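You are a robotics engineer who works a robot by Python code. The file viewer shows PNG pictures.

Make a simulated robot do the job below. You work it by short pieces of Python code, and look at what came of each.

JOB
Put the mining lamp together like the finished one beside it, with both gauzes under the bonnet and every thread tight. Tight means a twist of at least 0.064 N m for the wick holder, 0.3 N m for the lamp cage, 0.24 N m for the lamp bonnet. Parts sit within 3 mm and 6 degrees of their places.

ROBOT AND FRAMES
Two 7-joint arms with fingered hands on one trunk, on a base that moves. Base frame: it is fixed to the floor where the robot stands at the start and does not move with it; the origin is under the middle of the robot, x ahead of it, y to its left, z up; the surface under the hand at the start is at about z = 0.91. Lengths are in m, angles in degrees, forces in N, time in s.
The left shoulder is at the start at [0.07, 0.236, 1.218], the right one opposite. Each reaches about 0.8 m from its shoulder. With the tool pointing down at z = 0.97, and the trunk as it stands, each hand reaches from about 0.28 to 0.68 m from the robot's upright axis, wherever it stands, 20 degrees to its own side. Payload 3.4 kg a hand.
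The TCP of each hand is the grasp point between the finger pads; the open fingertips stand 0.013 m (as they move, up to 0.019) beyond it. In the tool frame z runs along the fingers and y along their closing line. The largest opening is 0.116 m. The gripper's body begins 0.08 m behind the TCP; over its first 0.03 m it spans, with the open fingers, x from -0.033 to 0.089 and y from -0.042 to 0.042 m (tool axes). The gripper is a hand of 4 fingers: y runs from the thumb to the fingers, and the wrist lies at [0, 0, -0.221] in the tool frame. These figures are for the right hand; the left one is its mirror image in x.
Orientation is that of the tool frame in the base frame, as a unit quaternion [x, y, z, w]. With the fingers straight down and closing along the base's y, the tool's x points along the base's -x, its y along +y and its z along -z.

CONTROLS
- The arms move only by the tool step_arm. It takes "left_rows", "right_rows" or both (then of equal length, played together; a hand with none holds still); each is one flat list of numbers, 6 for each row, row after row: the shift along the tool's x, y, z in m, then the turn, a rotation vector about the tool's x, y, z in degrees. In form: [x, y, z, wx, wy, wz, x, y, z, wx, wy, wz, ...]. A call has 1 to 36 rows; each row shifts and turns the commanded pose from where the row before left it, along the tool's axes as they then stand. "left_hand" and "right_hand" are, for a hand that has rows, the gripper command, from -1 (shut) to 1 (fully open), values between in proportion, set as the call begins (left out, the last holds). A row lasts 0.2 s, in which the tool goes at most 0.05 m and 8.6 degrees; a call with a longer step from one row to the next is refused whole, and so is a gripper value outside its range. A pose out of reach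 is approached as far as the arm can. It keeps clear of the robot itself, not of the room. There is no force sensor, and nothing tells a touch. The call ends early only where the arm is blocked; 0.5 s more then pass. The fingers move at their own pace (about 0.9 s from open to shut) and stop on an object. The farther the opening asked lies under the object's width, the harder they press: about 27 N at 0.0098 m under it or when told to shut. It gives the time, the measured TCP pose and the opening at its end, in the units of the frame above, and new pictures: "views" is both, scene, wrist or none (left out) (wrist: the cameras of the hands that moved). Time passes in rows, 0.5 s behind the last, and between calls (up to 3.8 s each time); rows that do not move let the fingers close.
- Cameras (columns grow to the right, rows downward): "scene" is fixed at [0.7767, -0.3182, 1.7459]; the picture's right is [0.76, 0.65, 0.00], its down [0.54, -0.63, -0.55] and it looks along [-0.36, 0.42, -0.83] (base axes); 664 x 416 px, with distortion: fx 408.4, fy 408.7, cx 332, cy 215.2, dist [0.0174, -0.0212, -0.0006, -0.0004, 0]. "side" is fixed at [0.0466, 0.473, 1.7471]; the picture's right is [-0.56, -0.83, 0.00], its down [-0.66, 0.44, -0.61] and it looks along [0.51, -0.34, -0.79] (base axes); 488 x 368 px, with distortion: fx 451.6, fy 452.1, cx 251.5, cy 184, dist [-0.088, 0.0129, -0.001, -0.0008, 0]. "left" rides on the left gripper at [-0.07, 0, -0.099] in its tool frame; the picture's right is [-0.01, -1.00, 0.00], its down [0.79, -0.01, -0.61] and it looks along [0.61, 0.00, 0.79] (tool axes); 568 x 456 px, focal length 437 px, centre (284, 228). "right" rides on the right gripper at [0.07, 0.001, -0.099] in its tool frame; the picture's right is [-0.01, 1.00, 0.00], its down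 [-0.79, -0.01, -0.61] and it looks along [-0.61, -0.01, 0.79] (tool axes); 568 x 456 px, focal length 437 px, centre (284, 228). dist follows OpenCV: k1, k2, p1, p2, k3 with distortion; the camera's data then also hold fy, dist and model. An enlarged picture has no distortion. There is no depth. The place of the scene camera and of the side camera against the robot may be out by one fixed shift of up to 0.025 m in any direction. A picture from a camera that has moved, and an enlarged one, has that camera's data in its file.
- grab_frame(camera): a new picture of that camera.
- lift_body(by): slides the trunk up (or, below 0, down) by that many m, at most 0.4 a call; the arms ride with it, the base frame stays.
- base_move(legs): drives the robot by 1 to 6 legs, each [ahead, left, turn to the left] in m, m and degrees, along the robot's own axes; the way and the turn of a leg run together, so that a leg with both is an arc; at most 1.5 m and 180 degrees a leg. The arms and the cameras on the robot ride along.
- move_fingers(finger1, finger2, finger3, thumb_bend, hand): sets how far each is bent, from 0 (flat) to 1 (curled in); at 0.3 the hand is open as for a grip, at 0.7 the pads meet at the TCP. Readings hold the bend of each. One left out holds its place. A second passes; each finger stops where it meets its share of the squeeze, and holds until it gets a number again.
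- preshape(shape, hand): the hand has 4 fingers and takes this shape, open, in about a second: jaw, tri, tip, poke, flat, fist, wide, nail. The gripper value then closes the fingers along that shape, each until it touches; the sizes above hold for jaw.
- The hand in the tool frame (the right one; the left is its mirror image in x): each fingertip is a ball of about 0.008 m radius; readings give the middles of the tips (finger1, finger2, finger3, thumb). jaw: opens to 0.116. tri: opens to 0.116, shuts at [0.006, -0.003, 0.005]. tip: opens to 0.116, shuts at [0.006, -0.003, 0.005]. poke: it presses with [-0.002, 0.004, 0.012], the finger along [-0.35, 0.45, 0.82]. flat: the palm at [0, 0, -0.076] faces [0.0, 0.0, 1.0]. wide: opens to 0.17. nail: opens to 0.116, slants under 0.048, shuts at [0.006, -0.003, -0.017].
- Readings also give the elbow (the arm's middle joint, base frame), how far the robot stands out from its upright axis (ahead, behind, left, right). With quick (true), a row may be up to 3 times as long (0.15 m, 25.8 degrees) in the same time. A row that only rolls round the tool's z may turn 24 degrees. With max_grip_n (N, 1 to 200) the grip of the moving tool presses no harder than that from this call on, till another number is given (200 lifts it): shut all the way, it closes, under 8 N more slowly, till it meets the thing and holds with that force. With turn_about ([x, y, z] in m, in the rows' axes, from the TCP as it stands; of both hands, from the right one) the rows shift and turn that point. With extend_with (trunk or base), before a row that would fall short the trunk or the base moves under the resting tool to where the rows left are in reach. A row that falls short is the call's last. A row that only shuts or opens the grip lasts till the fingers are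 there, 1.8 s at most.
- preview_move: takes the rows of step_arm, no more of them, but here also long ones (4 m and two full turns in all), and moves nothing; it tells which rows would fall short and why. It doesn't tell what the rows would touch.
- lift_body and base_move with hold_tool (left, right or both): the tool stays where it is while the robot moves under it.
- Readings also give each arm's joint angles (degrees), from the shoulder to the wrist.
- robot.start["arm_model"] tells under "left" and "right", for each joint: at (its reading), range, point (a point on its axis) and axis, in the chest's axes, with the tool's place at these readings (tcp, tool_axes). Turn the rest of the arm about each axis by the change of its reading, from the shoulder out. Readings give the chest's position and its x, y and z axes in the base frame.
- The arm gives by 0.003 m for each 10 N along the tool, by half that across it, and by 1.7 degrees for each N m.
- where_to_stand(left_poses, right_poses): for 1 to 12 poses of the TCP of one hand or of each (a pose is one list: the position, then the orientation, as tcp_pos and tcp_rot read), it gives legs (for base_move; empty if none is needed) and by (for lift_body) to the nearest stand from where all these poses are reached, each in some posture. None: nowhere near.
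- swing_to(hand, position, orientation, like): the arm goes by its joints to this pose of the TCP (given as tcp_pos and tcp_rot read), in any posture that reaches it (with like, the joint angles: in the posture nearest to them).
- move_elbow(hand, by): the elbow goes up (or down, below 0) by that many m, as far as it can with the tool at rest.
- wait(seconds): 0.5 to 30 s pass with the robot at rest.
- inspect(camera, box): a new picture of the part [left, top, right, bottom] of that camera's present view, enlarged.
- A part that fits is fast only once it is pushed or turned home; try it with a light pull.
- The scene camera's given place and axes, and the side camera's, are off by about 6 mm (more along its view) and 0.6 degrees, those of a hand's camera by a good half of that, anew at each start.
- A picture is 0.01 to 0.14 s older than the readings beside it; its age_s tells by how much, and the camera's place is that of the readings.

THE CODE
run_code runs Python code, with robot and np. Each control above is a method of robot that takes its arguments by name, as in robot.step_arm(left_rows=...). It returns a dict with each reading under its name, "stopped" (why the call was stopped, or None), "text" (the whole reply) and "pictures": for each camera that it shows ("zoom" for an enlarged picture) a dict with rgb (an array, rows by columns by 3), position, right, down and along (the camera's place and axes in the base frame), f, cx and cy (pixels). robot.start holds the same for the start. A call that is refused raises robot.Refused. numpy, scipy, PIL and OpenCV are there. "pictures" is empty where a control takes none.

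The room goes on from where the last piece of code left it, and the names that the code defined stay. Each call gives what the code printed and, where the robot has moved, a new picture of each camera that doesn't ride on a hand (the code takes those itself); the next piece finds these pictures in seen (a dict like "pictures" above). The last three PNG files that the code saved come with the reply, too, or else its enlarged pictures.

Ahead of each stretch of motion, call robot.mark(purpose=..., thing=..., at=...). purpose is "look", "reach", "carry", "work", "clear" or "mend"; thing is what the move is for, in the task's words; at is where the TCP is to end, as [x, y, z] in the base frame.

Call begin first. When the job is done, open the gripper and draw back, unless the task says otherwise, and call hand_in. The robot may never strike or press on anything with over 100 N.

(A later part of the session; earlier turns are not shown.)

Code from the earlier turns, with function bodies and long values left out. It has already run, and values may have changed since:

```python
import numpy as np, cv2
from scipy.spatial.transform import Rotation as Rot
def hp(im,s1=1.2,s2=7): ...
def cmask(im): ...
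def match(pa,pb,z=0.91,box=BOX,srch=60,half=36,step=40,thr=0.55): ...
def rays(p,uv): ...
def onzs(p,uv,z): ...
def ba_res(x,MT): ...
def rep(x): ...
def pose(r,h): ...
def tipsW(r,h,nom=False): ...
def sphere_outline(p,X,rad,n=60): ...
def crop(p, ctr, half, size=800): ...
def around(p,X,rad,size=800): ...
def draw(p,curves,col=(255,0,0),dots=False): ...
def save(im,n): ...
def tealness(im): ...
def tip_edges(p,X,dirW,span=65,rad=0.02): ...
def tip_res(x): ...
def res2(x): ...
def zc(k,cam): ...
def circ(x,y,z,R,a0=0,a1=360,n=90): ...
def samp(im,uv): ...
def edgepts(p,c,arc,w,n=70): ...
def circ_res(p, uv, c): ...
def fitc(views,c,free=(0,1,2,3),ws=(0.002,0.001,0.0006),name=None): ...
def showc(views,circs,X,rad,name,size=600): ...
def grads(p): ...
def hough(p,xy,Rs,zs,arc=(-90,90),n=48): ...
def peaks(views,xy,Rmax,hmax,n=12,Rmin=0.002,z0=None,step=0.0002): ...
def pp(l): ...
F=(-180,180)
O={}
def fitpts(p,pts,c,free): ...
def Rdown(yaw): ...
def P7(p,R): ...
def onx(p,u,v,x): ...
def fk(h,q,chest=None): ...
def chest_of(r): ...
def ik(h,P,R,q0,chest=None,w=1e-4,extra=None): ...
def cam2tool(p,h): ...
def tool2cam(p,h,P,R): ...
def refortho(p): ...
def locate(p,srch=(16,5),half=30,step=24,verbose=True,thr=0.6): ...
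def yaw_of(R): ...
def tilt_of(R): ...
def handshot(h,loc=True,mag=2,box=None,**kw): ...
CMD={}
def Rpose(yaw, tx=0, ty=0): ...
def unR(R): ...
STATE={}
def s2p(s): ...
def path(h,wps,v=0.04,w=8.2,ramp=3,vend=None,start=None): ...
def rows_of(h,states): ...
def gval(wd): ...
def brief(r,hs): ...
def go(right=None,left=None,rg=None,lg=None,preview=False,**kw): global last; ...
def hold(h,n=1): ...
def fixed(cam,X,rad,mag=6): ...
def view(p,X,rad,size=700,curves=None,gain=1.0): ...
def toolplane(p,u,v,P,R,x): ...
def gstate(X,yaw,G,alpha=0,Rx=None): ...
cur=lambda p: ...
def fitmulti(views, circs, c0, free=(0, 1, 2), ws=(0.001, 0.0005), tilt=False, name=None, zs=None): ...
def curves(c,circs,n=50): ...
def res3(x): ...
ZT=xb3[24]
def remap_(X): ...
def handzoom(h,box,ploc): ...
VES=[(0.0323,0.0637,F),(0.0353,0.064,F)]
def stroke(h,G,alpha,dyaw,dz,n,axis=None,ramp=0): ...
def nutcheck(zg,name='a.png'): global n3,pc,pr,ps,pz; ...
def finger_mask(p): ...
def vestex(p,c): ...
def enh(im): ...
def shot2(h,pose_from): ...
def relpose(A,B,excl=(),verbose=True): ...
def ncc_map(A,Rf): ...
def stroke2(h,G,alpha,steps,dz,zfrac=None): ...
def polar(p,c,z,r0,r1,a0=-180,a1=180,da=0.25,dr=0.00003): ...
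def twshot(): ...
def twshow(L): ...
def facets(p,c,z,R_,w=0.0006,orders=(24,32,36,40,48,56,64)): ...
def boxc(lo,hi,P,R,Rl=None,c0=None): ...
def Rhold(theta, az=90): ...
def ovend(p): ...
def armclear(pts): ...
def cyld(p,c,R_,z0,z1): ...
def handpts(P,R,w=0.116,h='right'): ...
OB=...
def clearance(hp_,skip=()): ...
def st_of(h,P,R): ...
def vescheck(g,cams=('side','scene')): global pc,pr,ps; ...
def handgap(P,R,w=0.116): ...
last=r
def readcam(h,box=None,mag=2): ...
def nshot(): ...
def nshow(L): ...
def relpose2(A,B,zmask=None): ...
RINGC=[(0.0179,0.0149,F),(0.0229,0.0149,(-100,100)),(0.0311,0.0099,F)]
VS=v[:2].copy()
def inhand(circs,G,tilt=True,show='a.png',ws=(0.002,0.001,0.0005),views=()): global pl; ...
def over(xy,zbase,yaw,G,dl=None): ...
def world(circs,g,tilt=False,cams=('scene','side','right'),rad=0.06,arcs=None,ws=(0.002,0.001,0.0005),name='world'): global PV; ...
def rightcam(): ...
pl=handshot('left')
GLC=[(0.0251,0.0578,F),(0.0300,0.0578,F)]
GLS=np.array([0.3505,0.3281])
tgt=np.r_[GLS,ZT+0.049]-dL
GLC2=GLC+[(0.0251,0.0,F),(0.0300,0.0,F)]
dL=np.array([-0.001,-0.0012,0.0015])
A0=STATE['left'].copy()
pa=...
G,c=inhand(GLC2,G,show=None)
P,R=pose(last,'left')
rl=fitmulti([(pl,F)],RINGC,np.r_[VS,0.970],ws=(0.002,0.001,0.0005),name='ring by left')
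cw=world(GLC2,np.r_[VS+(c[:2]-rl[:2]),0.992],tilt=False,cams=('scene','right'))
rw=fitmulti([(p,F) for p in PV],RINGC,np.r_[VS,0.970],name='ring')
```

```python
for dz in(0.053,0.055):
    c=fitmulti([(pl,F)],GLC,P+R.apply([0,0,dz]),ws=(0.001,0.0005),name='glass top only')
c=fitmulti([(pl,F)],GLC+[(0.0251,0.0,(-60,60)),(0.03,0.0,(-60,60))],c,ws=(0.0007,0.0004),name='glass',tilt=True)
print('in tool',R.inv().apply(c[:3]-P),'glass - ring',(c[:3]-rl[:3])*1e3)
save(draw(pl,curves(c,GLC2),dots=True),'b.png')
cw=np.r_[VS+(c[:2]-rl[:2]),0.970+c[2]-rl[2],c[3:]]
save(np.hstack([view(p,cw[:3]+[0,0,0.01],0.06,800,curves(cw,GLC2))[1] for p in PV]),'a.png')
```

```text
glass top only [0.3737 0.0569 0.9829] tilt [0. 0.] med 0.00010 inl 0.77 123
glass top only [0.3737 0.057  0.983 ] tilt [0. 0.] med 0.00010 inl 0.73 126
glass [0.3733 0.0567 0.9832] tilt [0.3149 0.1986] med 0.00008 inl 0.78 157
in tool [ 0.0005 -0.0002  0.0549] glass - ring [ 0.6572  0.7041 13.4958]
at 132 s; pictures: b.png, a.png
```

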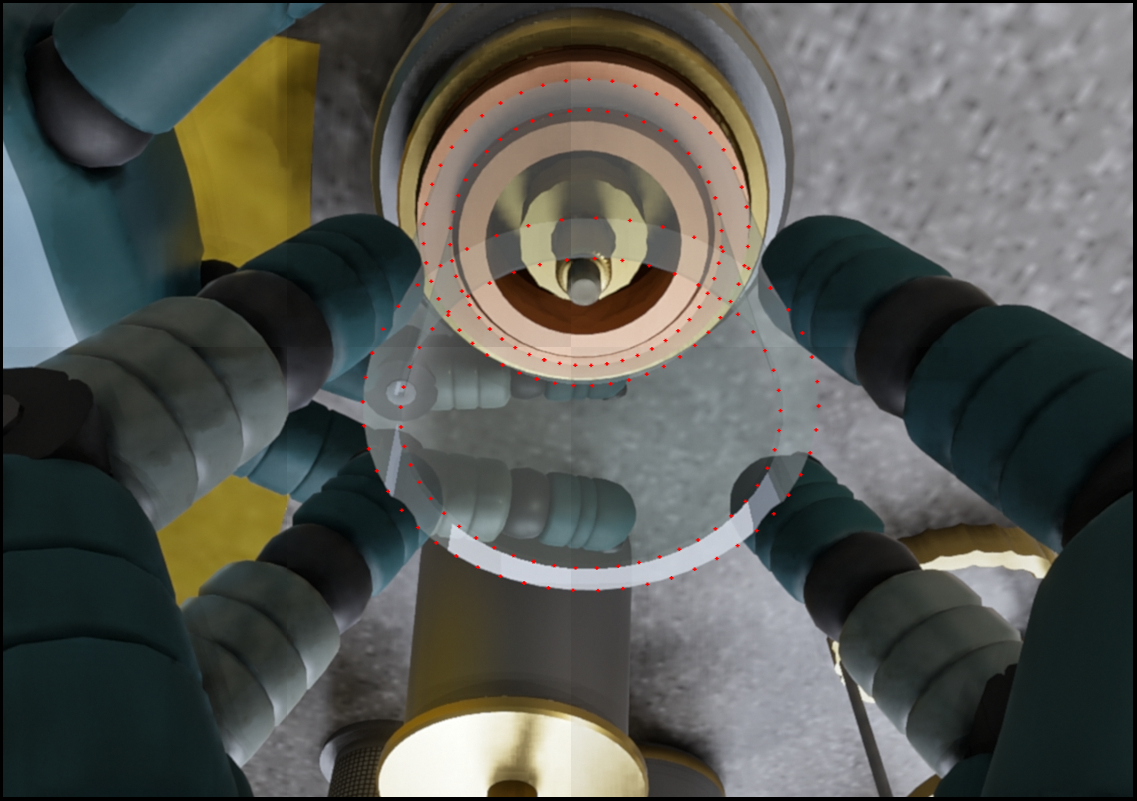

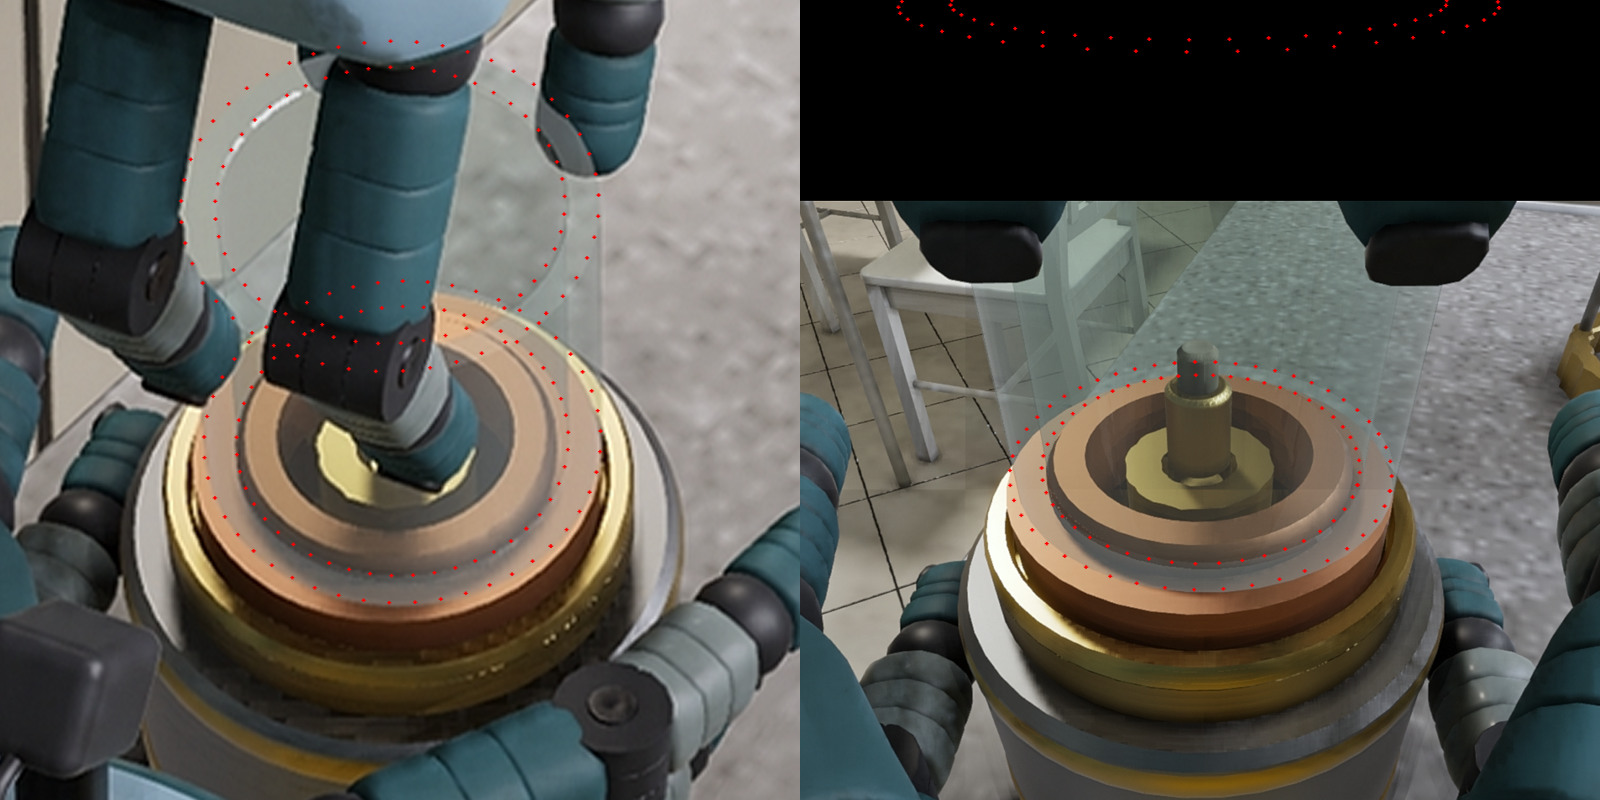

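```python
A0=STATE['left'].copy()
pa=[A0+[-0.0006,-0.0006,-0.0015,0,0,0],A0+[-0.0007,-0.0007,-0.003,0,0,0],A0+[-0.0007,-0.0007,-0.0043,0,0,0]]
r=go(left=pa)
robot.mark(purpose='clear',thing='lamp glass',at=[float(x) for x in A0[:3]+[0,0,0.035]])
r=go(left=hold('left',1),lg=gval(0.064))
pl=readcam('left');P,R=pose(last,'left')
rl=fitmulti([(pl,F)],RINGC,np.r_[VS,0.970],ws=(0.002,0.001,0.0005),name='ring by left')
c=fitmulti([(pl,F)],GLC,rl[:3]+[0,0,0.0099],ws=(0.001,0.0005),name='glass');print('glass - ring',(c[:3]-rl[:3])*1e3)
save(draw(pl,curves(c,GLC2),dots=True),'a.png')
CH=chest_of(last);ql=np.array(last['left_joint angles'])
def leanst(X,yaw,tx,ty,G=np.array([0,0,0.005])):
    R=Rpose(yaw,tx,ty);return np.r_[np.array(X)-R.apply(G),yaw,tx,ty]
def armpts(pts):
    return [(p,0.055) for p in np.linspace(pts[1],pts[3],6)]+[(p,0.05) for p in np.linspace(pts[3],pts[5],8)]
for n,xy,h in(('cu',O['cu'][:2],0.066),('steel',O['steel'][:2],0.070)):
    u=xy-[0.10,0.236];u/=np.linalg.norm(u)
    for lean in(6,9,12,15):
        s=leanst(np.r_[xy,ZT+h],378,*(u*lean));q,e1,e2,pts=ik('left',*s2p(s),np.array([70,20,-105,50,80,-80,-20.]),CH)
        print(n,lean,np.round(q),'%.4f'%e1,np.round(pts[3],3),'arm',clearance(armpts(pts))[:2],[ (yw,clearance(handpts(*s2p(leanst(np.r_[xy,ZT+h],yw,*(u*lean))),0.045,'left'),skip=(n,))[0]) for yw in(270,345,378,410,435,450)])
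```

```text
t 133.0 stopped: None chest z 1.3488
  left pos [0.3716 0.0564 1.0345] err mm [ 0.1 -0.5  0.7] yaw err 0.06 tilt err 0.02 -0.11 w 0.0443 
    q [86.5, 31.1, -104.3, 121.2, 78.7, -77.9, 19.8] elbow [0.3481, 0.3528, 1.3255] 
    tips [[-0.0193, 0.0289, 0.0035], [0.0192, 0.0296, 0.0037], [0.0186, -0.0305, 0.004], [-0.0188, -0.0281, 0.0041]] [0.56, 0.55, 0.55, 0.55]
t 134.4 stopped: None chest z 1.3487
  left pos [0.3709 0.0572 1.0339] err mm [-0.6  0.3  0.1] yaw err 0.19 tilt err 0.00 0.00 w 0.0637 
    q [86.4, 31.1, -104.4, 121.2, 78.6, -77.8, 19.7] elbow [0.3474, 0.3545, 1.3241] 
    tips [[-0.0195, 0.0412, 0.0038], [0.0194, 0.0404, 0.0034], [0.0191, -0.0403, 0.0038], [-0.0179, -0.0409, 0.0041]] [0.48, 0.48, 0.48, 0.48]
ring by left [0.3716 0.0572 0.9698] tilt [0. 0.] med 0.00004 inl 0.90 166
glass [0.3711 0.0574 0.9809] tilt [0. 0.] med 0.00010 inl 0.76 125
glass - ring [-0.4522  0.2044 11.0495]
cu 6 [ 76.  32. -94.  45.  87. -68. -57.] 0.0000 [0.342 0.355 1.287] arm (np.float64(0.059), 'lamp') [(270, np.float64(0.034)), (345, np.float64(0.034)), (378, np.float64(0.034)), (410, np.float64(0.035)), (435, np.float64(0.008)), (450, np.float64(0.002))]
cu 9 [ 76.  35. -95.  52.  85. -65. -53.] 0.0000 [0.334 0.371 1.289] arm (np.float64(0.059), 'lamp') [(270, np.float64(0.033)), (345, np.float64(0.034)), (378, np.float64(0.033)), (410, np.float64(0.037)), (435, np.float64(0.01)), (450, np.float64(0.002))]
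cu 12 [ 76.  38. -96.  58.  82. -62. -49.] 0.0000 [0.327 0.383 1.291] arm (np.float64(0.058), 'lamp') [(270, np.float64(0.033)), (345, np.float64(0.033)), (378, np.float64(0.033)), (410, np.float64(0.04)), (435, np.float64(0.011)), (450, np.float64(0.002))]
cu 15 [ 77.  41. -97.  62.  79. -59. -46.] 0.0000 [0.321 0.393 1.293] arm (np.float64(0.059), 'lamp') [(270, np.float64(0.033)), (345, np.float64(0.033)), (378, np.float64(0.033)), (410, np.float64(0.04)), (435, np.float64(0.013)), (450, np.float64(0.003))]
steel 6 [ 76.  -2. -95.  27.  86. -70. -42.] 0.0000 [0.366 0.196 1.281] arm (np.float64(0.034), 'lamp') [(270, np.float64(-0.017)), (345, np.float64(0.001)), (378, np.float64(0.001)), (410, np.float64(0.009)), (435, np.float64(0.002)), (450, np.float64(-0.0))]
steel 9 [ 76.   4. -95.  39.  83. -67. -35.] 0.0000 [0.369 0.226 1.282] arm (np.float64(0.032), 'lamp') [(270, np.float64(-0.017)), (345, np.float64(0.0)), (378, np.float64(0.0)), (410, np.float64(0.009)), (435, np.float64(-0.0)), (450, np.float64(-0.002))]
steel 12 [ 76.   8. -96.  46.  80. -64. -31.] 0.0000 [0.369 0.246 1.282] arm (np.float64(0.03), 'lamp') [(270, np.float64(-0.017)), (345, np.float64(-0.0)), (378, np.float64(-0.001)), (410, np.float64(0.009)), (435, np.float64(-0.002)), (450, np.float64(-0.002))]
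steel 15 [ 76.  11. -97.  53.  77. -61. -26.] 0.0000 [0.368 0.262 1.281] arm (np.float64(0.029), 'lamp') [(270, np.float64(-0.017)), (345, np.float64(-0.0)), (378, np.float64(-0.001)), (410, np.float64(0.006)), (435, np.float64(-0.003)), (450, np.float64(-0.003))]
at 134 s; pictures: scene, side, a.png
```

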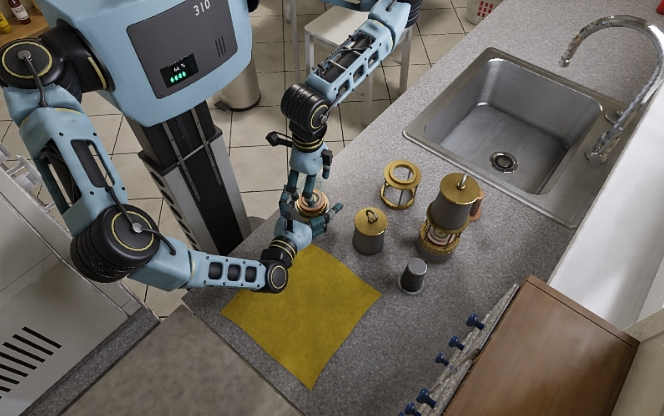

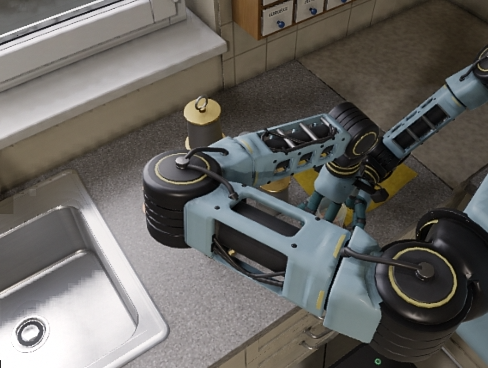

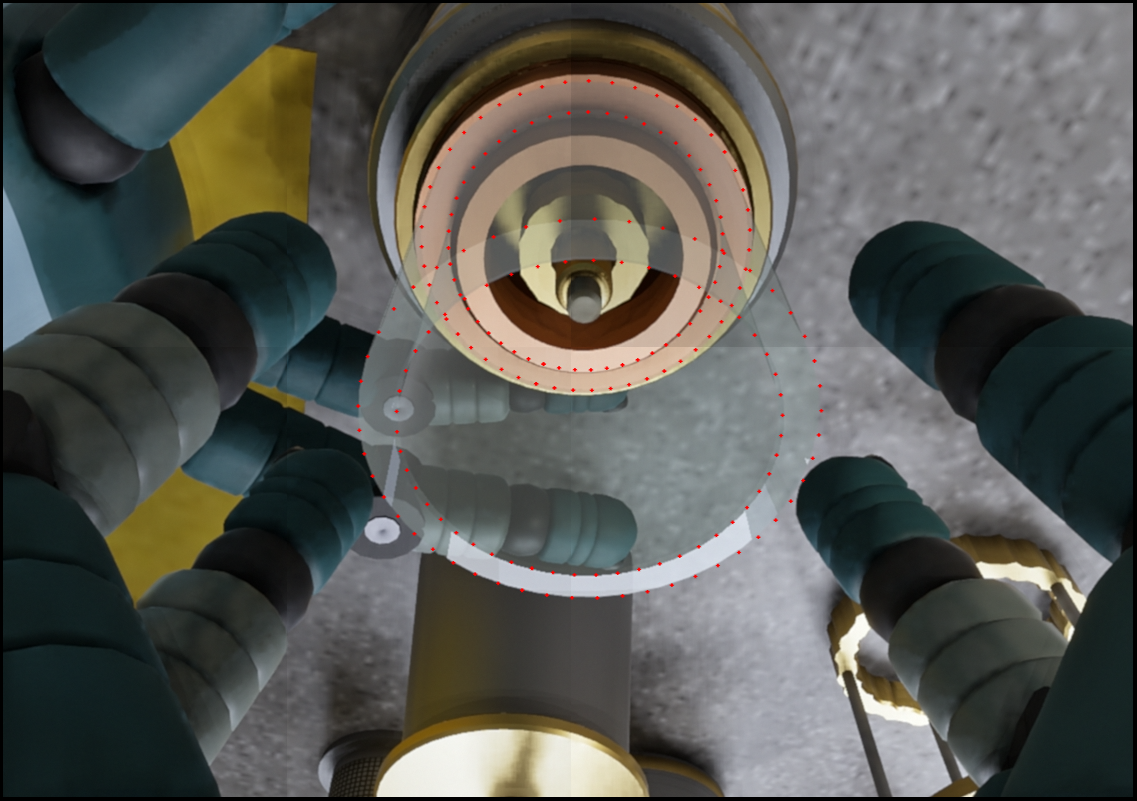

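```python
OB['lamp']=(O['lamp'],0.045,ZT,ZT+0.143);OB['lampb']=(O['lamp'],0.038,ZT,ZT+0.235)
res=[]
xy=O['steel'][:2]
for tx in(4,8,12,16):
    for ty in(-4,0,4,8,12):
        s=leanst(np.r_[xy,ZT+0.06],400,tx,ty);q,e1,e2,pts=ik('left',*s2p(s),np.array([76,4,-95,39,83,-67,-15.]),CH)
        if e1>1e-4 or q[3]<22: continue
        ac=clearance(armpts(pts))[0]
        best=max((min(clearance(handpts(*s2p(leanst(np.r_[xy,ZT+h],yw,tx,ty)),0.046,'left'),skip=('steel',))[0] for h in(0.06,0.10)),yw) for yw in range(330,500,10))
        res.append((best,tx,ty,ac,round(q[3])))
for x in sorted(res,reverse=True)[:10]: print(x)
res=[]
xy=O['cu'][:2]
for tx in(0,3,6):
    for ty in(-6,-3,0):
        s=leanst(np.r_[xy,ZT+0.055],378,tx,ty);q,e1,e2,pts=ik('left',*s2p(s),np.array([76,32,-95,45,83,-67,-55.]),CH)
        print(tx,ty,'%.4f'%e1,round(q[3]),clearance(armpts(pts))[0],[(yw,float(min(clearance(handpts(*s2p(leanst(np.r_[xy,ZT+h],yw,tx,ty)),0.046,'left'),skip=('cu',))[0] for h in(0.055,0.10)))) for yw in (320,340,360,378,400)])
```

```text
((np.float64(0.034), 470), 12, 12, np.float64(0.078), 26)
((np.float64(0.033), 470), 12, 8, np.float64(0.065), 34)
((np.float64(0.032), 440), 16, 12, np.float64(0.079), 39)
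((np.float64(0.03), 470), 16, 8, np.float64(0.068), 44)
((np.float64(0.027), 470), 16, 4, np.float64(0.056), 48)
((np.float64(0.026), 470), 12, 4, np.float64(0.053), 39)
((np.float64(0.023), 480), 8, 4, np.float64(0.051), 24)
((np.float64(0.02), 480), 8, 0, np.float64(0.038), 31)
((np.float64(0.02), 470), 16, 0, np.float64(0.043), 51)
((np.float64(0.018), 480), 12, 0, np.float64(0.04), 43)
0 -6 0.0032 11 0.084 [(320, 0.042), (340, 0.04), (360, 0.044), (378, 0.04), (400, 0.045)]
0 -3 0.0017 11 0.074 [(320, 0.04), (340, 0.037), (360, 0.041), (378, 0.037), (400, 0.042)]
0 0 0.0004 11 0.063 [(320, 0.037), (340, 0.035), (360, 0.039), (378, 0.034), (400, 0.039)]
3 -6 0.0000 28 0.085 [(320, 0.043), (340, 0.04), (360, 0.045), (378, 0.04), (400, 0.044)]
3 -3 0.0000 31 0.074 [(320, 0.04), (340, 0.037), (360, 0.042), (378, 0.037), (400, 0.041)]
3 0 0.0000 33 0.063 [(320, 0.037), (340, 0.034), (360, 0.039), (378, 0.034), (400, 0.039)]
6 -6 0.0000 39 0.085 [(320, 0.043), (340, 0.04), (360, 0.045), (378, 0.04), (400, 0.044)]
6 -3 0.0000 41 0.074 [(320, 0.04), (340, 0.037), (360, 0.042), (378, 0.037), (400, 0.041)]
6 0 0.0000 43 0.064 [(320, 0.037), (340, 0.034), (360, 0.039), (378, 0.034), (400, 0.038)]
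at 134 s; pictures: none, as the robot has not moved
```

```python
r=robot.move_fingers(finger2=0.35,finger3=0.35,hand='right');last=r;print(r['right_fingertips'])
OB['stack']=(VS,0.031,ZT,ZT+0.129)
CU=np.array([0.6553,0.3178])
A0=STATE['left'].copy()
sp=leanst(np.r_[CU,ZT+0.105],360,5,-3)
pa=path('left',[A0+[0,0.002,0.03,0,0,0],[0.45,0.22,1.085,372,1,0],[0.58,0.325,1.06,363,4,-2.5],sp],v=0.038,ramp=2)
print(len(pa),min(clearance(handpts(*s2p(s),0.064,'left')) for s in pa[2:]),[clearance(handpts(*s2p(s),0.064,'left'))[0] for s in pa])
go(left=pa,preview=True)
robot.mark(purpose='reach',thing='inner gauze',at=[float(x) for x in leanst(np.r_[CU,ZT+0.055],360,5,-3)[:3]])
r=go(left=pa)
pl=handshot('left')
CUC=[(0.0301,0.0071,F),(0.0158,0.0797,F)]
c=fitmulti([(pl,F)],CUC,np.r_[CU,ZT],ws=(0.0015,0.0007),name='cu')
save(draw(pl,curves(c,CUC),dots=True),'a.png')
cw=world(GLC2,np.r_[VS,0.980],cams=('scene','side','right'),ws=(0.001,0.0005),name='glass')
rw=fitmulti([(p,F) for p in PV[:2]],RINGC,np.r_[VS,0.970],name='ring')
save(np.hstack([view(p,cw[:3]+[0,0,0.02],0.06,600,curves(cw,GLC2))[1] for p in PV]),'b.png')
```

```text
[[0.0198, 0.0663, 0.004], [-0.0187, 0.059, 0.0049], [-0.0192, -0.0588, 0.004], [0.0191, -0.0652, 0.0054]]
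14 (np.float64(0.022), 'cu', np.float64(0.092)) [np.float64(0.005), np.float64(0.019), np.float64(0.026), np.float64(0.033), np.float64(0.06), np.float64(0.064), np.float64(0.064), np.float64(0.061), np.float64(0.056), np.float64(0.049), np.float64(0.051), np.float64(0.047), np.float64(0.03), np.float64(0.022)]
14 rows: every row is in reach
left fingertips at the last pose, as now bent (base frame): [[0.636, 0.276, 1.017], [0.674, 0.277, 1.02], [0.674, 0.357, 1.016], [0.636, 0.358, 1.011]]
t 140.2 stopped: None chest z 1.3506
  left pos [0.655  0.3178 1.02  ] err mm [ 0.1 -0.3  0.2] yaw err 0.23 tilt err -0.07 0.03 w 0.0646 
    q [81.3, 35.0, -96.3, 48.1, 94.0, -71.2, -76.9] elbow [0.3386, 0.3677, 1.3079] 
    tips [[-0.0195, 0.0412, 0.0038], [0.0194, 0.0404, 0.0034], [0.0191, -0.0403, 0.0038], [-0.0187, -0.0414, 0.005]] [0.48, 0.48, 0.48, 0.47]
locate n=123 med=0.00002 spread [0.052  0.0408]
left seen tcp [0.6551 0.3189 1.02  ] yaw 0.44 tilt [ 4.8237 -2.8527] | read [0.655  0.3178 1.02  ] yaw 0.36 | cmd (array([0.6549, 0.3181, 1.0198]), np.float64(0.13))
cu [0.6552 0.318  0.9102] tilt [0. 0.] med 0.00005 inl 0.87 113
glass [0.3715 0.0569 0.9801] tilt [0. 0.] med 0.00027 inl 0.42 506
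ring [0.3714 0.0567 0.9699] tilt [0. 0.] med 0.00008 inl 0.88 312
at 140 s; pictures: scene, side, a.png, b.png
```

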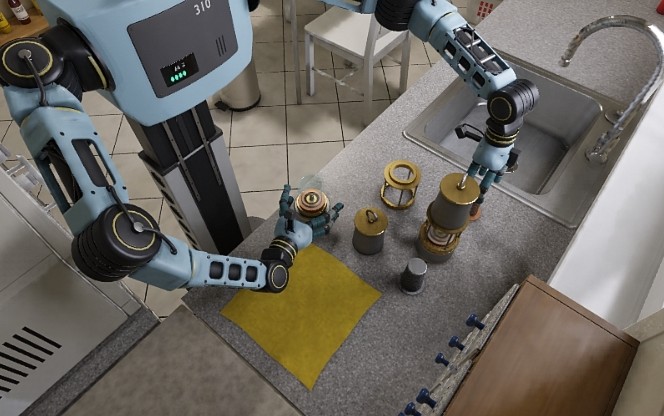

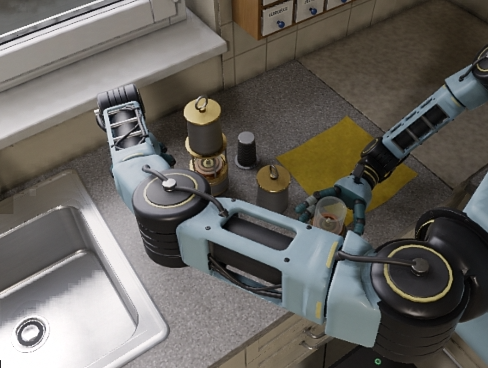

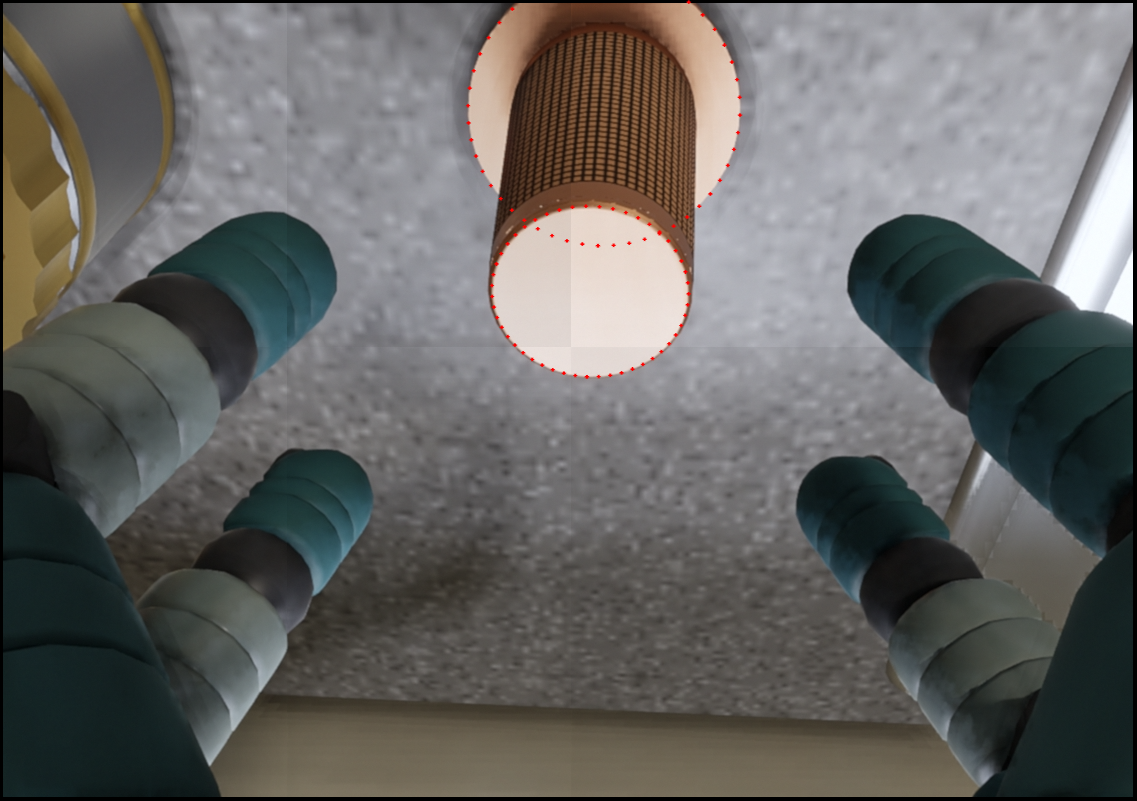

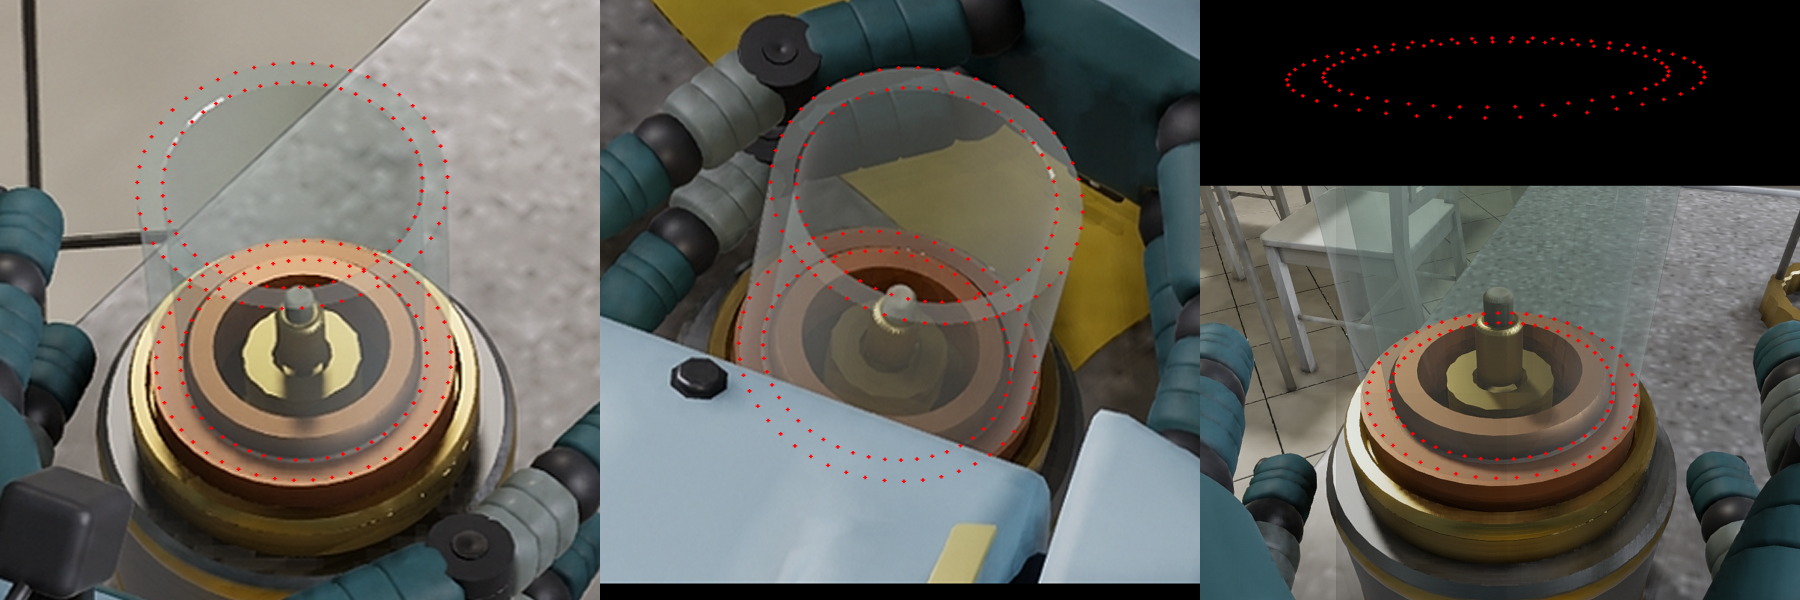

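```python
GL5=np.array([0,0,0.005])
Ps,Rs=cam2tool(pl,'left');dL=Ps-CMD['left'][0];print(dL)
s=leanst(np.r_[c[:2],ZT+0.052]-dL*0.7,360,5,-3)
r=go(left=path('left',[s],v=0.014,ramp=2),lg=gval(0.042))
P,R=pose(last,'left');G,c=inhand(CUC,R.inv().apply(np.r_[CU,ZT]-P),tilt=False,show=None)
print('tips mid - axis',(P+R.apply(GL5)-c[:3])*1e3)
assert np.linalg.norm((P+R.apply(GL5)-c[:3])[:2])<0.0025
r=go(left=hold('left',4),lg=gval(0.008),max_grip_n=9)
G,c=inhand(CUC,G)
```

```text
[0.0002 0.0009 0.0002]
t 142.6 stopped: None chest z 1.3506
  left pos [0.6557 0.3174 0.9678] err mm [ 1.1 -0.2  1.1] yaw err 0.23 tilt err -0.07 0.03 w 0.0421 
    q [75.0, 30.0, -95.0, 39.3, 93.6, -66.5, -80.8] elbow [0.3449, 0.3466, 1.2825] 
    tips [[-0.0185, 0.0289, 0.0054], [0.0199, 0.0292, 0.0044], [0.0191, -0.0284, 0.0045], [-0.019, -0.0291, 0.0042]] [0.56, 0.56, 0.56, 0.55]
held [0.6559 0.3184 0.9115] tilt [0. 0.] med 0.00005 inl 0.87 135
base in tool [-0.0046 -0.0039  0.056 ]
tips mid - axis [ 0.2261 -1.2709 51.3405]
t 144.5 stopped: None chest z 1.3506
  left pos [0.6556 0.3177 0.9679] err mm [1.  0.1 1.2] yaw err 0.23 tilt err -0.07 0.03 w 0.0165 
    q [75.0, 30.0, -94.9, 39.3, 93.6, -66.6, -80.9] elbow [0.3449, 0.3466, 1.2825] 
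    tips [[-0.0193, 0.0139, 0.0036], [0.0183, 0.0129, 0.0034], [0.0201, -0.0143, 0.0029], [-0.019, -0.0139, 0.0038]] [0.66, 0.67, 0.66, 0.65]
held [0.6558 0.3185 0.9118] tilt [0. 0.] med 0.00011 inl 0.65 116
held [0.6561 0.3182 0.912 ] tilt [-0.5102  0.2827] med 0.00006 inl 0.86 114
base in tool [-0.0043 -0.0034  0.0556]
at 144 s; pictures: scene, side, a.png
```

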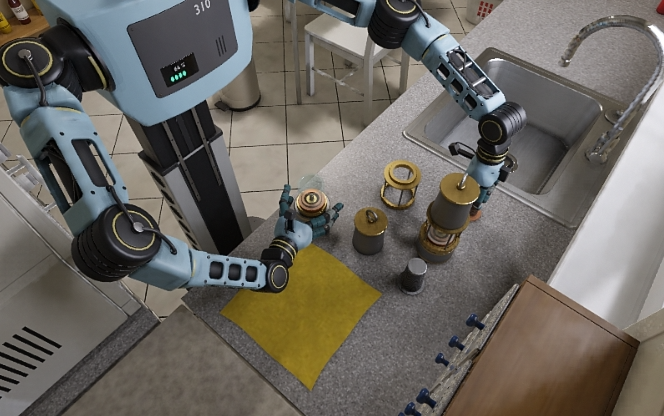

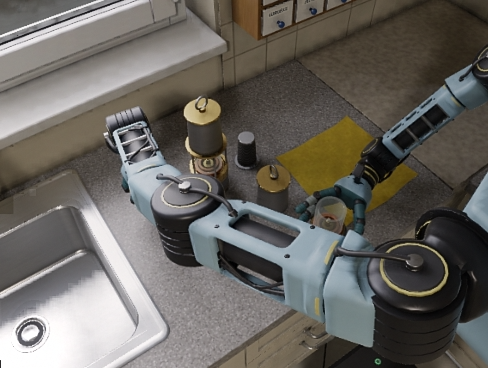

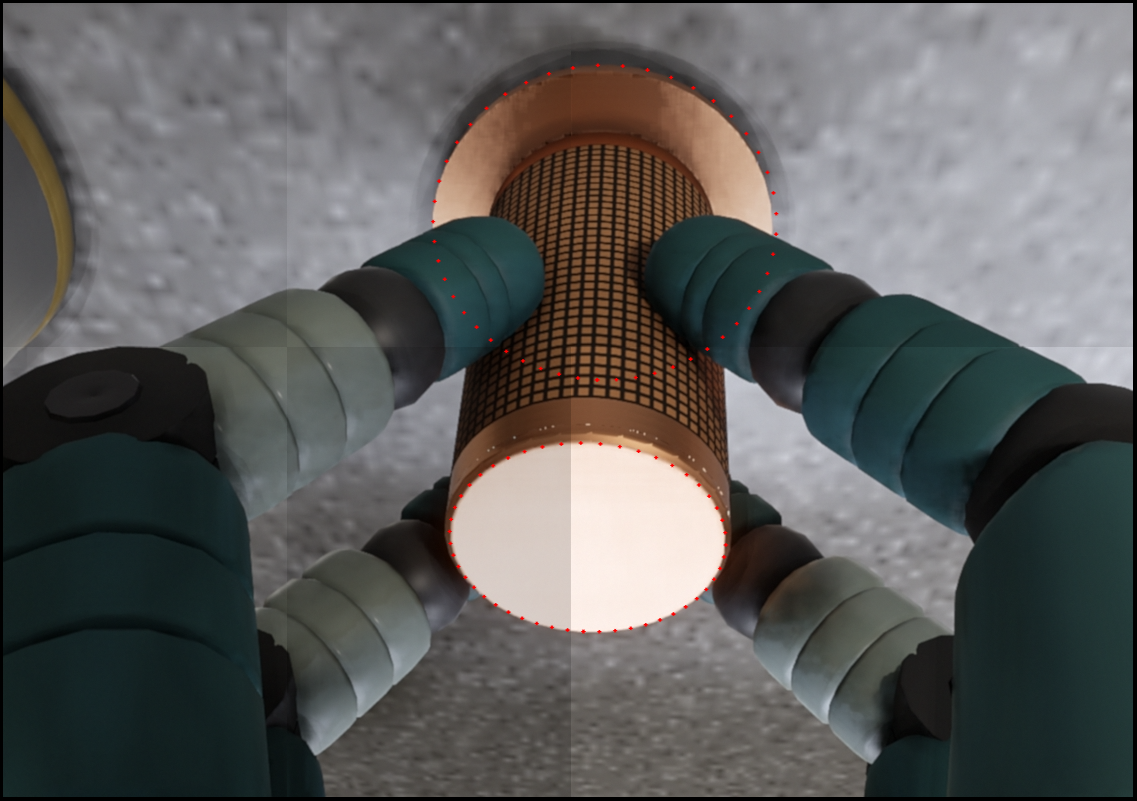

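```python
def heldframe(c,yawref):
    # hand pose relative to the upright part
    P,R=pose(last,'left');Rr=Rot.from_rotvec([-c[4],c[3],0]);Rc=CMD['left'][1]
    return R.inv().apply(c[:3]-P),Rot.from_rotvec([0,0,-np.radians(yawref)])*Rr.inv()*Rc
def hst(X,yaw,HF,dl=(0,0,0)):
    G_,R0_=HF;R=Rot.from_rotvec([0,0,np.radians(yaw)])*R0_;y,tx,ty=unR(R);y=yaw+((y-yaw+180)%360-180)
    return np.r_[np.array(X)-R.apply(G_)-dl,y,tx,ty]
HF=heldframe(c,360);dL=np.array([-0.0003,-0.0005,0.0005])
A0=STATE['left'].copy()
pa=path('left',[A0+[0,0,0.035,0,0,0],hst([0.585,0.325,1.025],364,HF),hst([0.46,0.22,1.068],380,HF),hst(np.r_[VS+[0.008,0.015],1.068],398,HF,dL),hst(np.r_[VS,1.05],400,HF,dL)],v=0.03,ramp=3)
def partpts(s,G_,R0,R_,h):
    P,R=s2p(s);b=P+R.apply(G_);return [(b+[R_*np.cos(a),R_*np.sin(a),0.003],0.003) for a in np.linspace(0,6.28,12)]
print(len(pa),min(clearance(handpts(*s2p(s),0.016,'left'),skip=('cu',)) for s in pa),min(clearance(partpts(s,HF[0],None,0.03,0),skip=('cu',)) for s in pa))
go(left=pa,preview=True)
robot.mark(purpose='carry',thing='inner gauze',at=[float(x) for x in hst(np.r_[VS,1.034],400,HF)[:3]])
r=go(left=pa);del OB['cu']
G,c=inhand(CUC,HF[0],show=None,ws=(0.003,0.0015,0.0006))
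rl=fitmulti([(pl,(-70,70))],GLC,np.r_[VS,0.980],free=(0,1),ws=(0.002,0.001,0.0005),name='glass by left');print('gauze - glass',(c[:3]-rl[:3])*1e3)
save(draw(pl,curves(c,CUC)+curves(rl,GLC),dots=True),'b.png')
cw=world(CUC[:1],np.r_[VS+(c[:2]-rl[:2]),c[2]],cams=('scene','side'))
save(np.hstack([view(p,cw[:3]+[0,0,0.01],0.06,800,curves(cw,CUC)+curves(np.r_[VS,0.98],GLC))[1] for p in PV]),'a.png')
```

```text
20 (np.float64(0.048), 'lamp', np.float64(0.049)) (np.float64(0.011), 'stack', np.float64(0.14))
20 rows: every row is in reach
left fingertips at the last pose, as now bent (base frame): [[0.367, 0.033, 1.101], [0.395, 0.058, 1.105], [0.378, 0.079, 1.104], [0.349, 0.054, 1.1]]
t 149.9 stopped: None chest z 1.3503
  left pos [0.3727 0.0555 1.105 ] err mm [ 0.5 -1.1 -0.3] yaw err 0.17 tilt err -0.06 0.21 w 0.0148 
    q [95.0, 31.4, -98.9, 126.9, 84.5, -83.9, 46.0] elbow [0.3498, 0.3543, 1.3667] 
    tips [[-0.0195, 0.0128, 0.004], [0.0197, 0.0135, 0.0038], [0.0192, -0.0126, 0.0038], [-0.0184, -0.0132, 0.0035]] [0.67, 0.67, 0.67, 0.65]
held [0.3725 0.056  1.0488] tilt [0. 0.] med 0.00015 inl 0.59 111
held [0.373  0.0558 1.049 ] tilt [-0.5852 -0.0207] med 0.00006 inl 0.82 109
base in tool [-0.004  -0.0025  0.0558]
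glass by left [0.3715 0.0569 0.98  ] tilt [0. 0.] med 0.00003 inl 0.72 36
gauze - glass [ 1.5034 -1.0751 68.976 ]
world [0.3736 0.0562 1.046 ] tilt [0. 0.] med 0.00014 inl 0.56 102
at 150 s; pictures: scene, side, b.png, a.png
```

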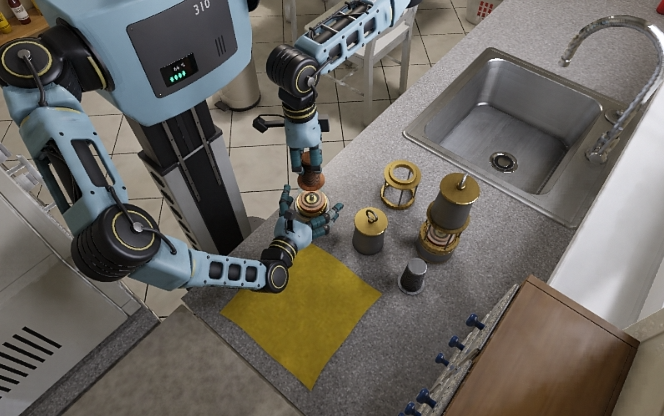

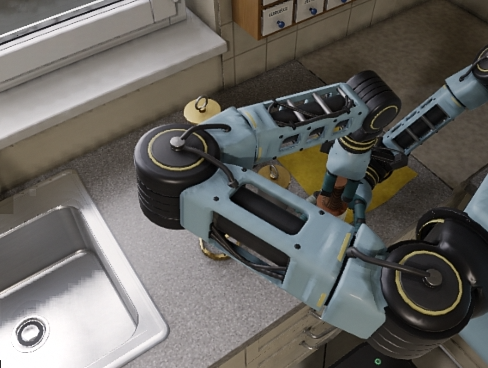

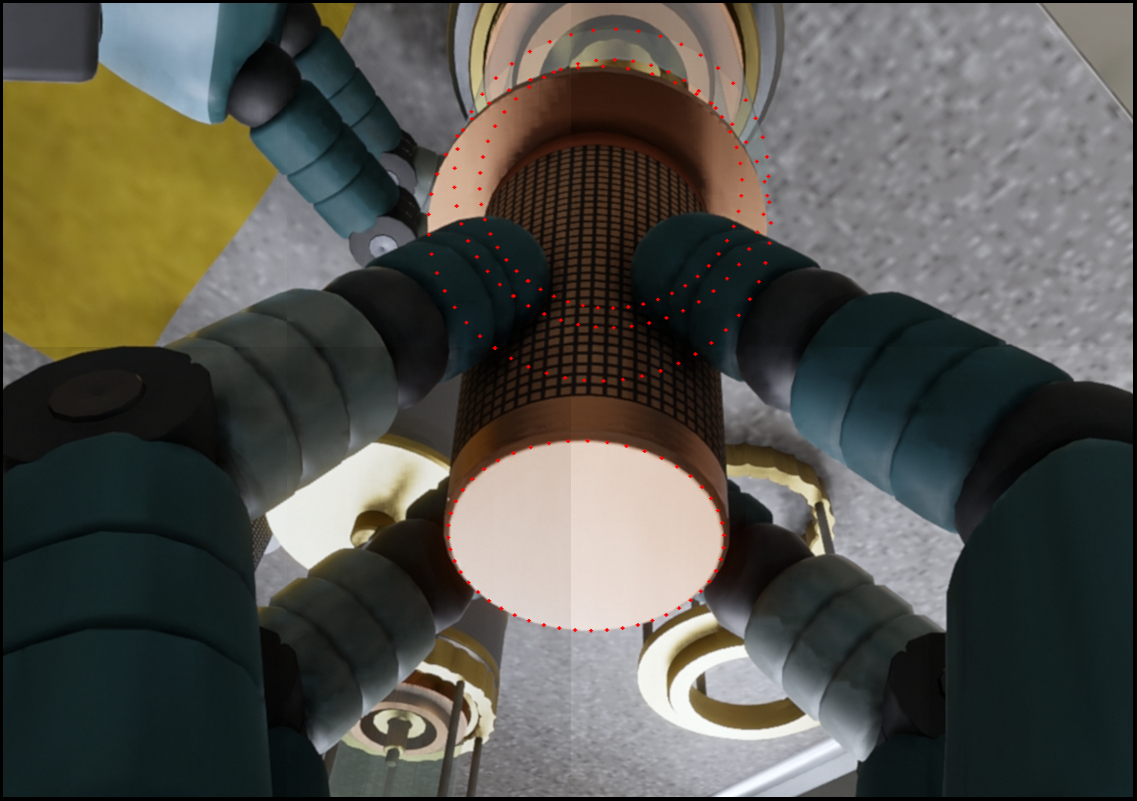

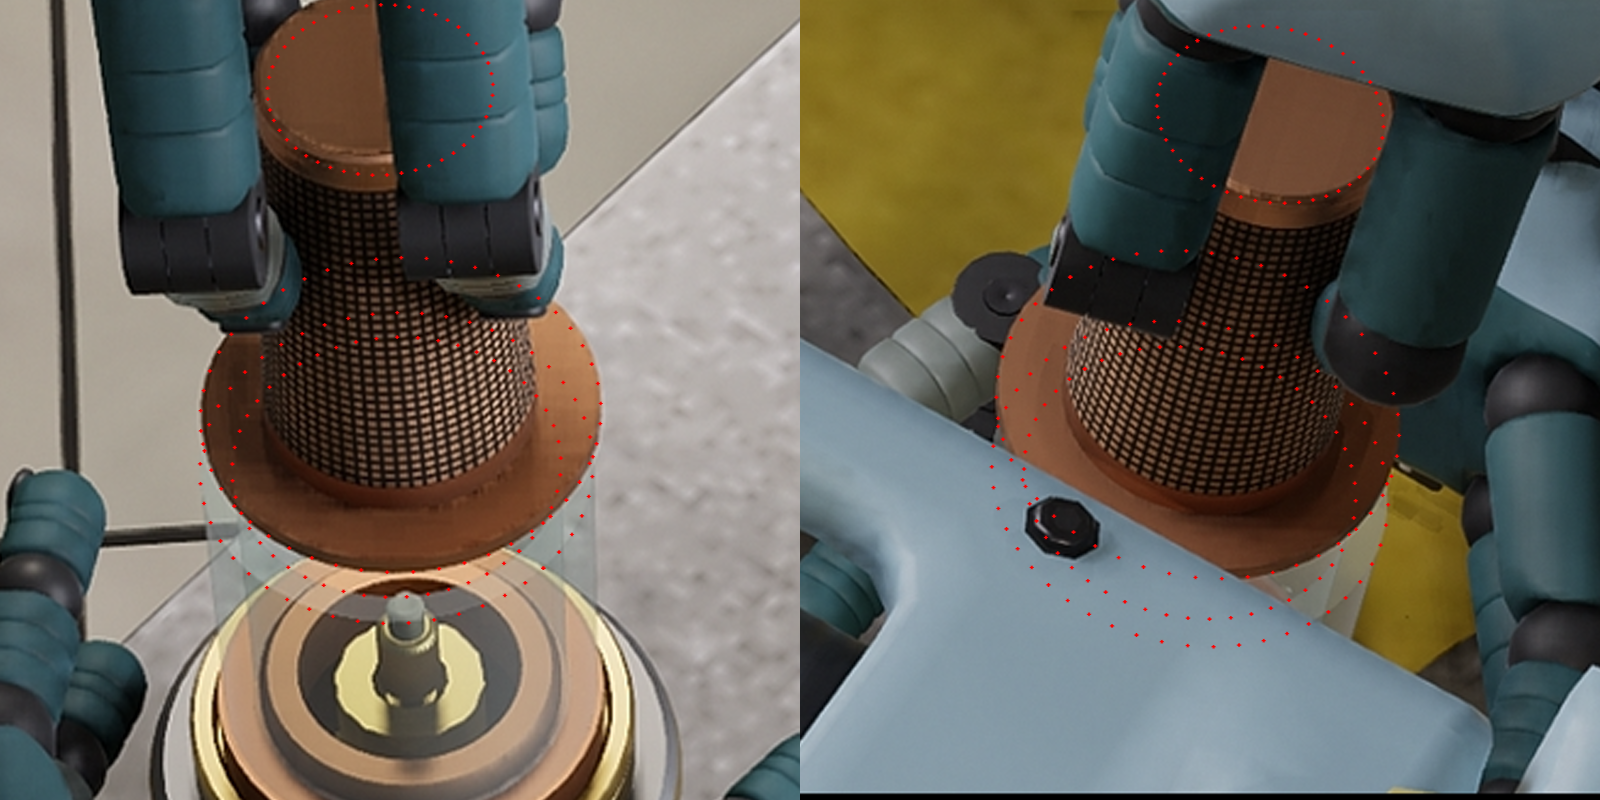

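```python
A0=STATE['left'].copy()
Pb=CMD['left'][0]+CMD['left'][1].apply(G);HF=heldframe(c,400)
d=np.array([-0.0017,0.001,0])
pa=path('left',[hst(Pb+d+[0,0,-0.006],400,HF),hst(Pb+d+[0,0,-0.0153],400,HF)],v=0.005,ramp=1)
r=go(left=pa)
G,c=inhand(CUC,HF[0],show=None,ws=(0.002,0.001,0.0005))
CUW=[(0.0301,0.0071,(-150,-75)),(0.0301,0.0071,(75,150)),(0.0301,0.0041,(-60,60)),(0.0158,0.0797,F)]
cw=world(CUW,np.r_[VS,1.0338],cams=('scene','side'),tilt=True,ws=(0.0015,0.0007))
save(np.hstack([view(p,cw[:3]+[0,0,0.02],0.06,800,curves(cw,CUW[1:])+curves(np.r_[VS,0.98],GLC2[2:]))[1] for p in PV]),'a.png')
```

```text
t 151.2 stopped: None chest z 1.3514
  left pos [0.3715 0.0585 1.0905] err mm [0.5 0.9 0.4] yaw err 0.03 tilt err 0.17 -0.14 w 0.0152 
    q [94.0, 31.6, -101.1, 126.9, 82.5, -81.9, 46.0] elbow [0.3461, 0.3542, 1.3633] 
    tips [[-0.0189, 0.0131, 0.0027], [0.0195, 0.0116, 0.0024], [0.0186, -0.0133, 0.0028], [-0.0184, -0.0132, 0.0035]] [0.67, 0.68, 0.67, 0.65]
held [0.3713 0.0592 1.0344] tilt [0. 0.] med 0.00013 inl 0.62 117
held [0.3719 0.059  1.0346] tilt [-0.7442 -0.0333] med 0.00007 inl 0.82 117
base in tool [-0.0033 -0.0026  0.0558]
world [0.3715 0.0582 1.0345] tilt [0. 0.] med 0.00031 inl 0.40 139
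world [0.3723 0.0578 1.0353] tilt [-0.9926 -0.0522] med 0.00016 inl 0.60 144
at 151 s; pictures: scene, side, a.png
```

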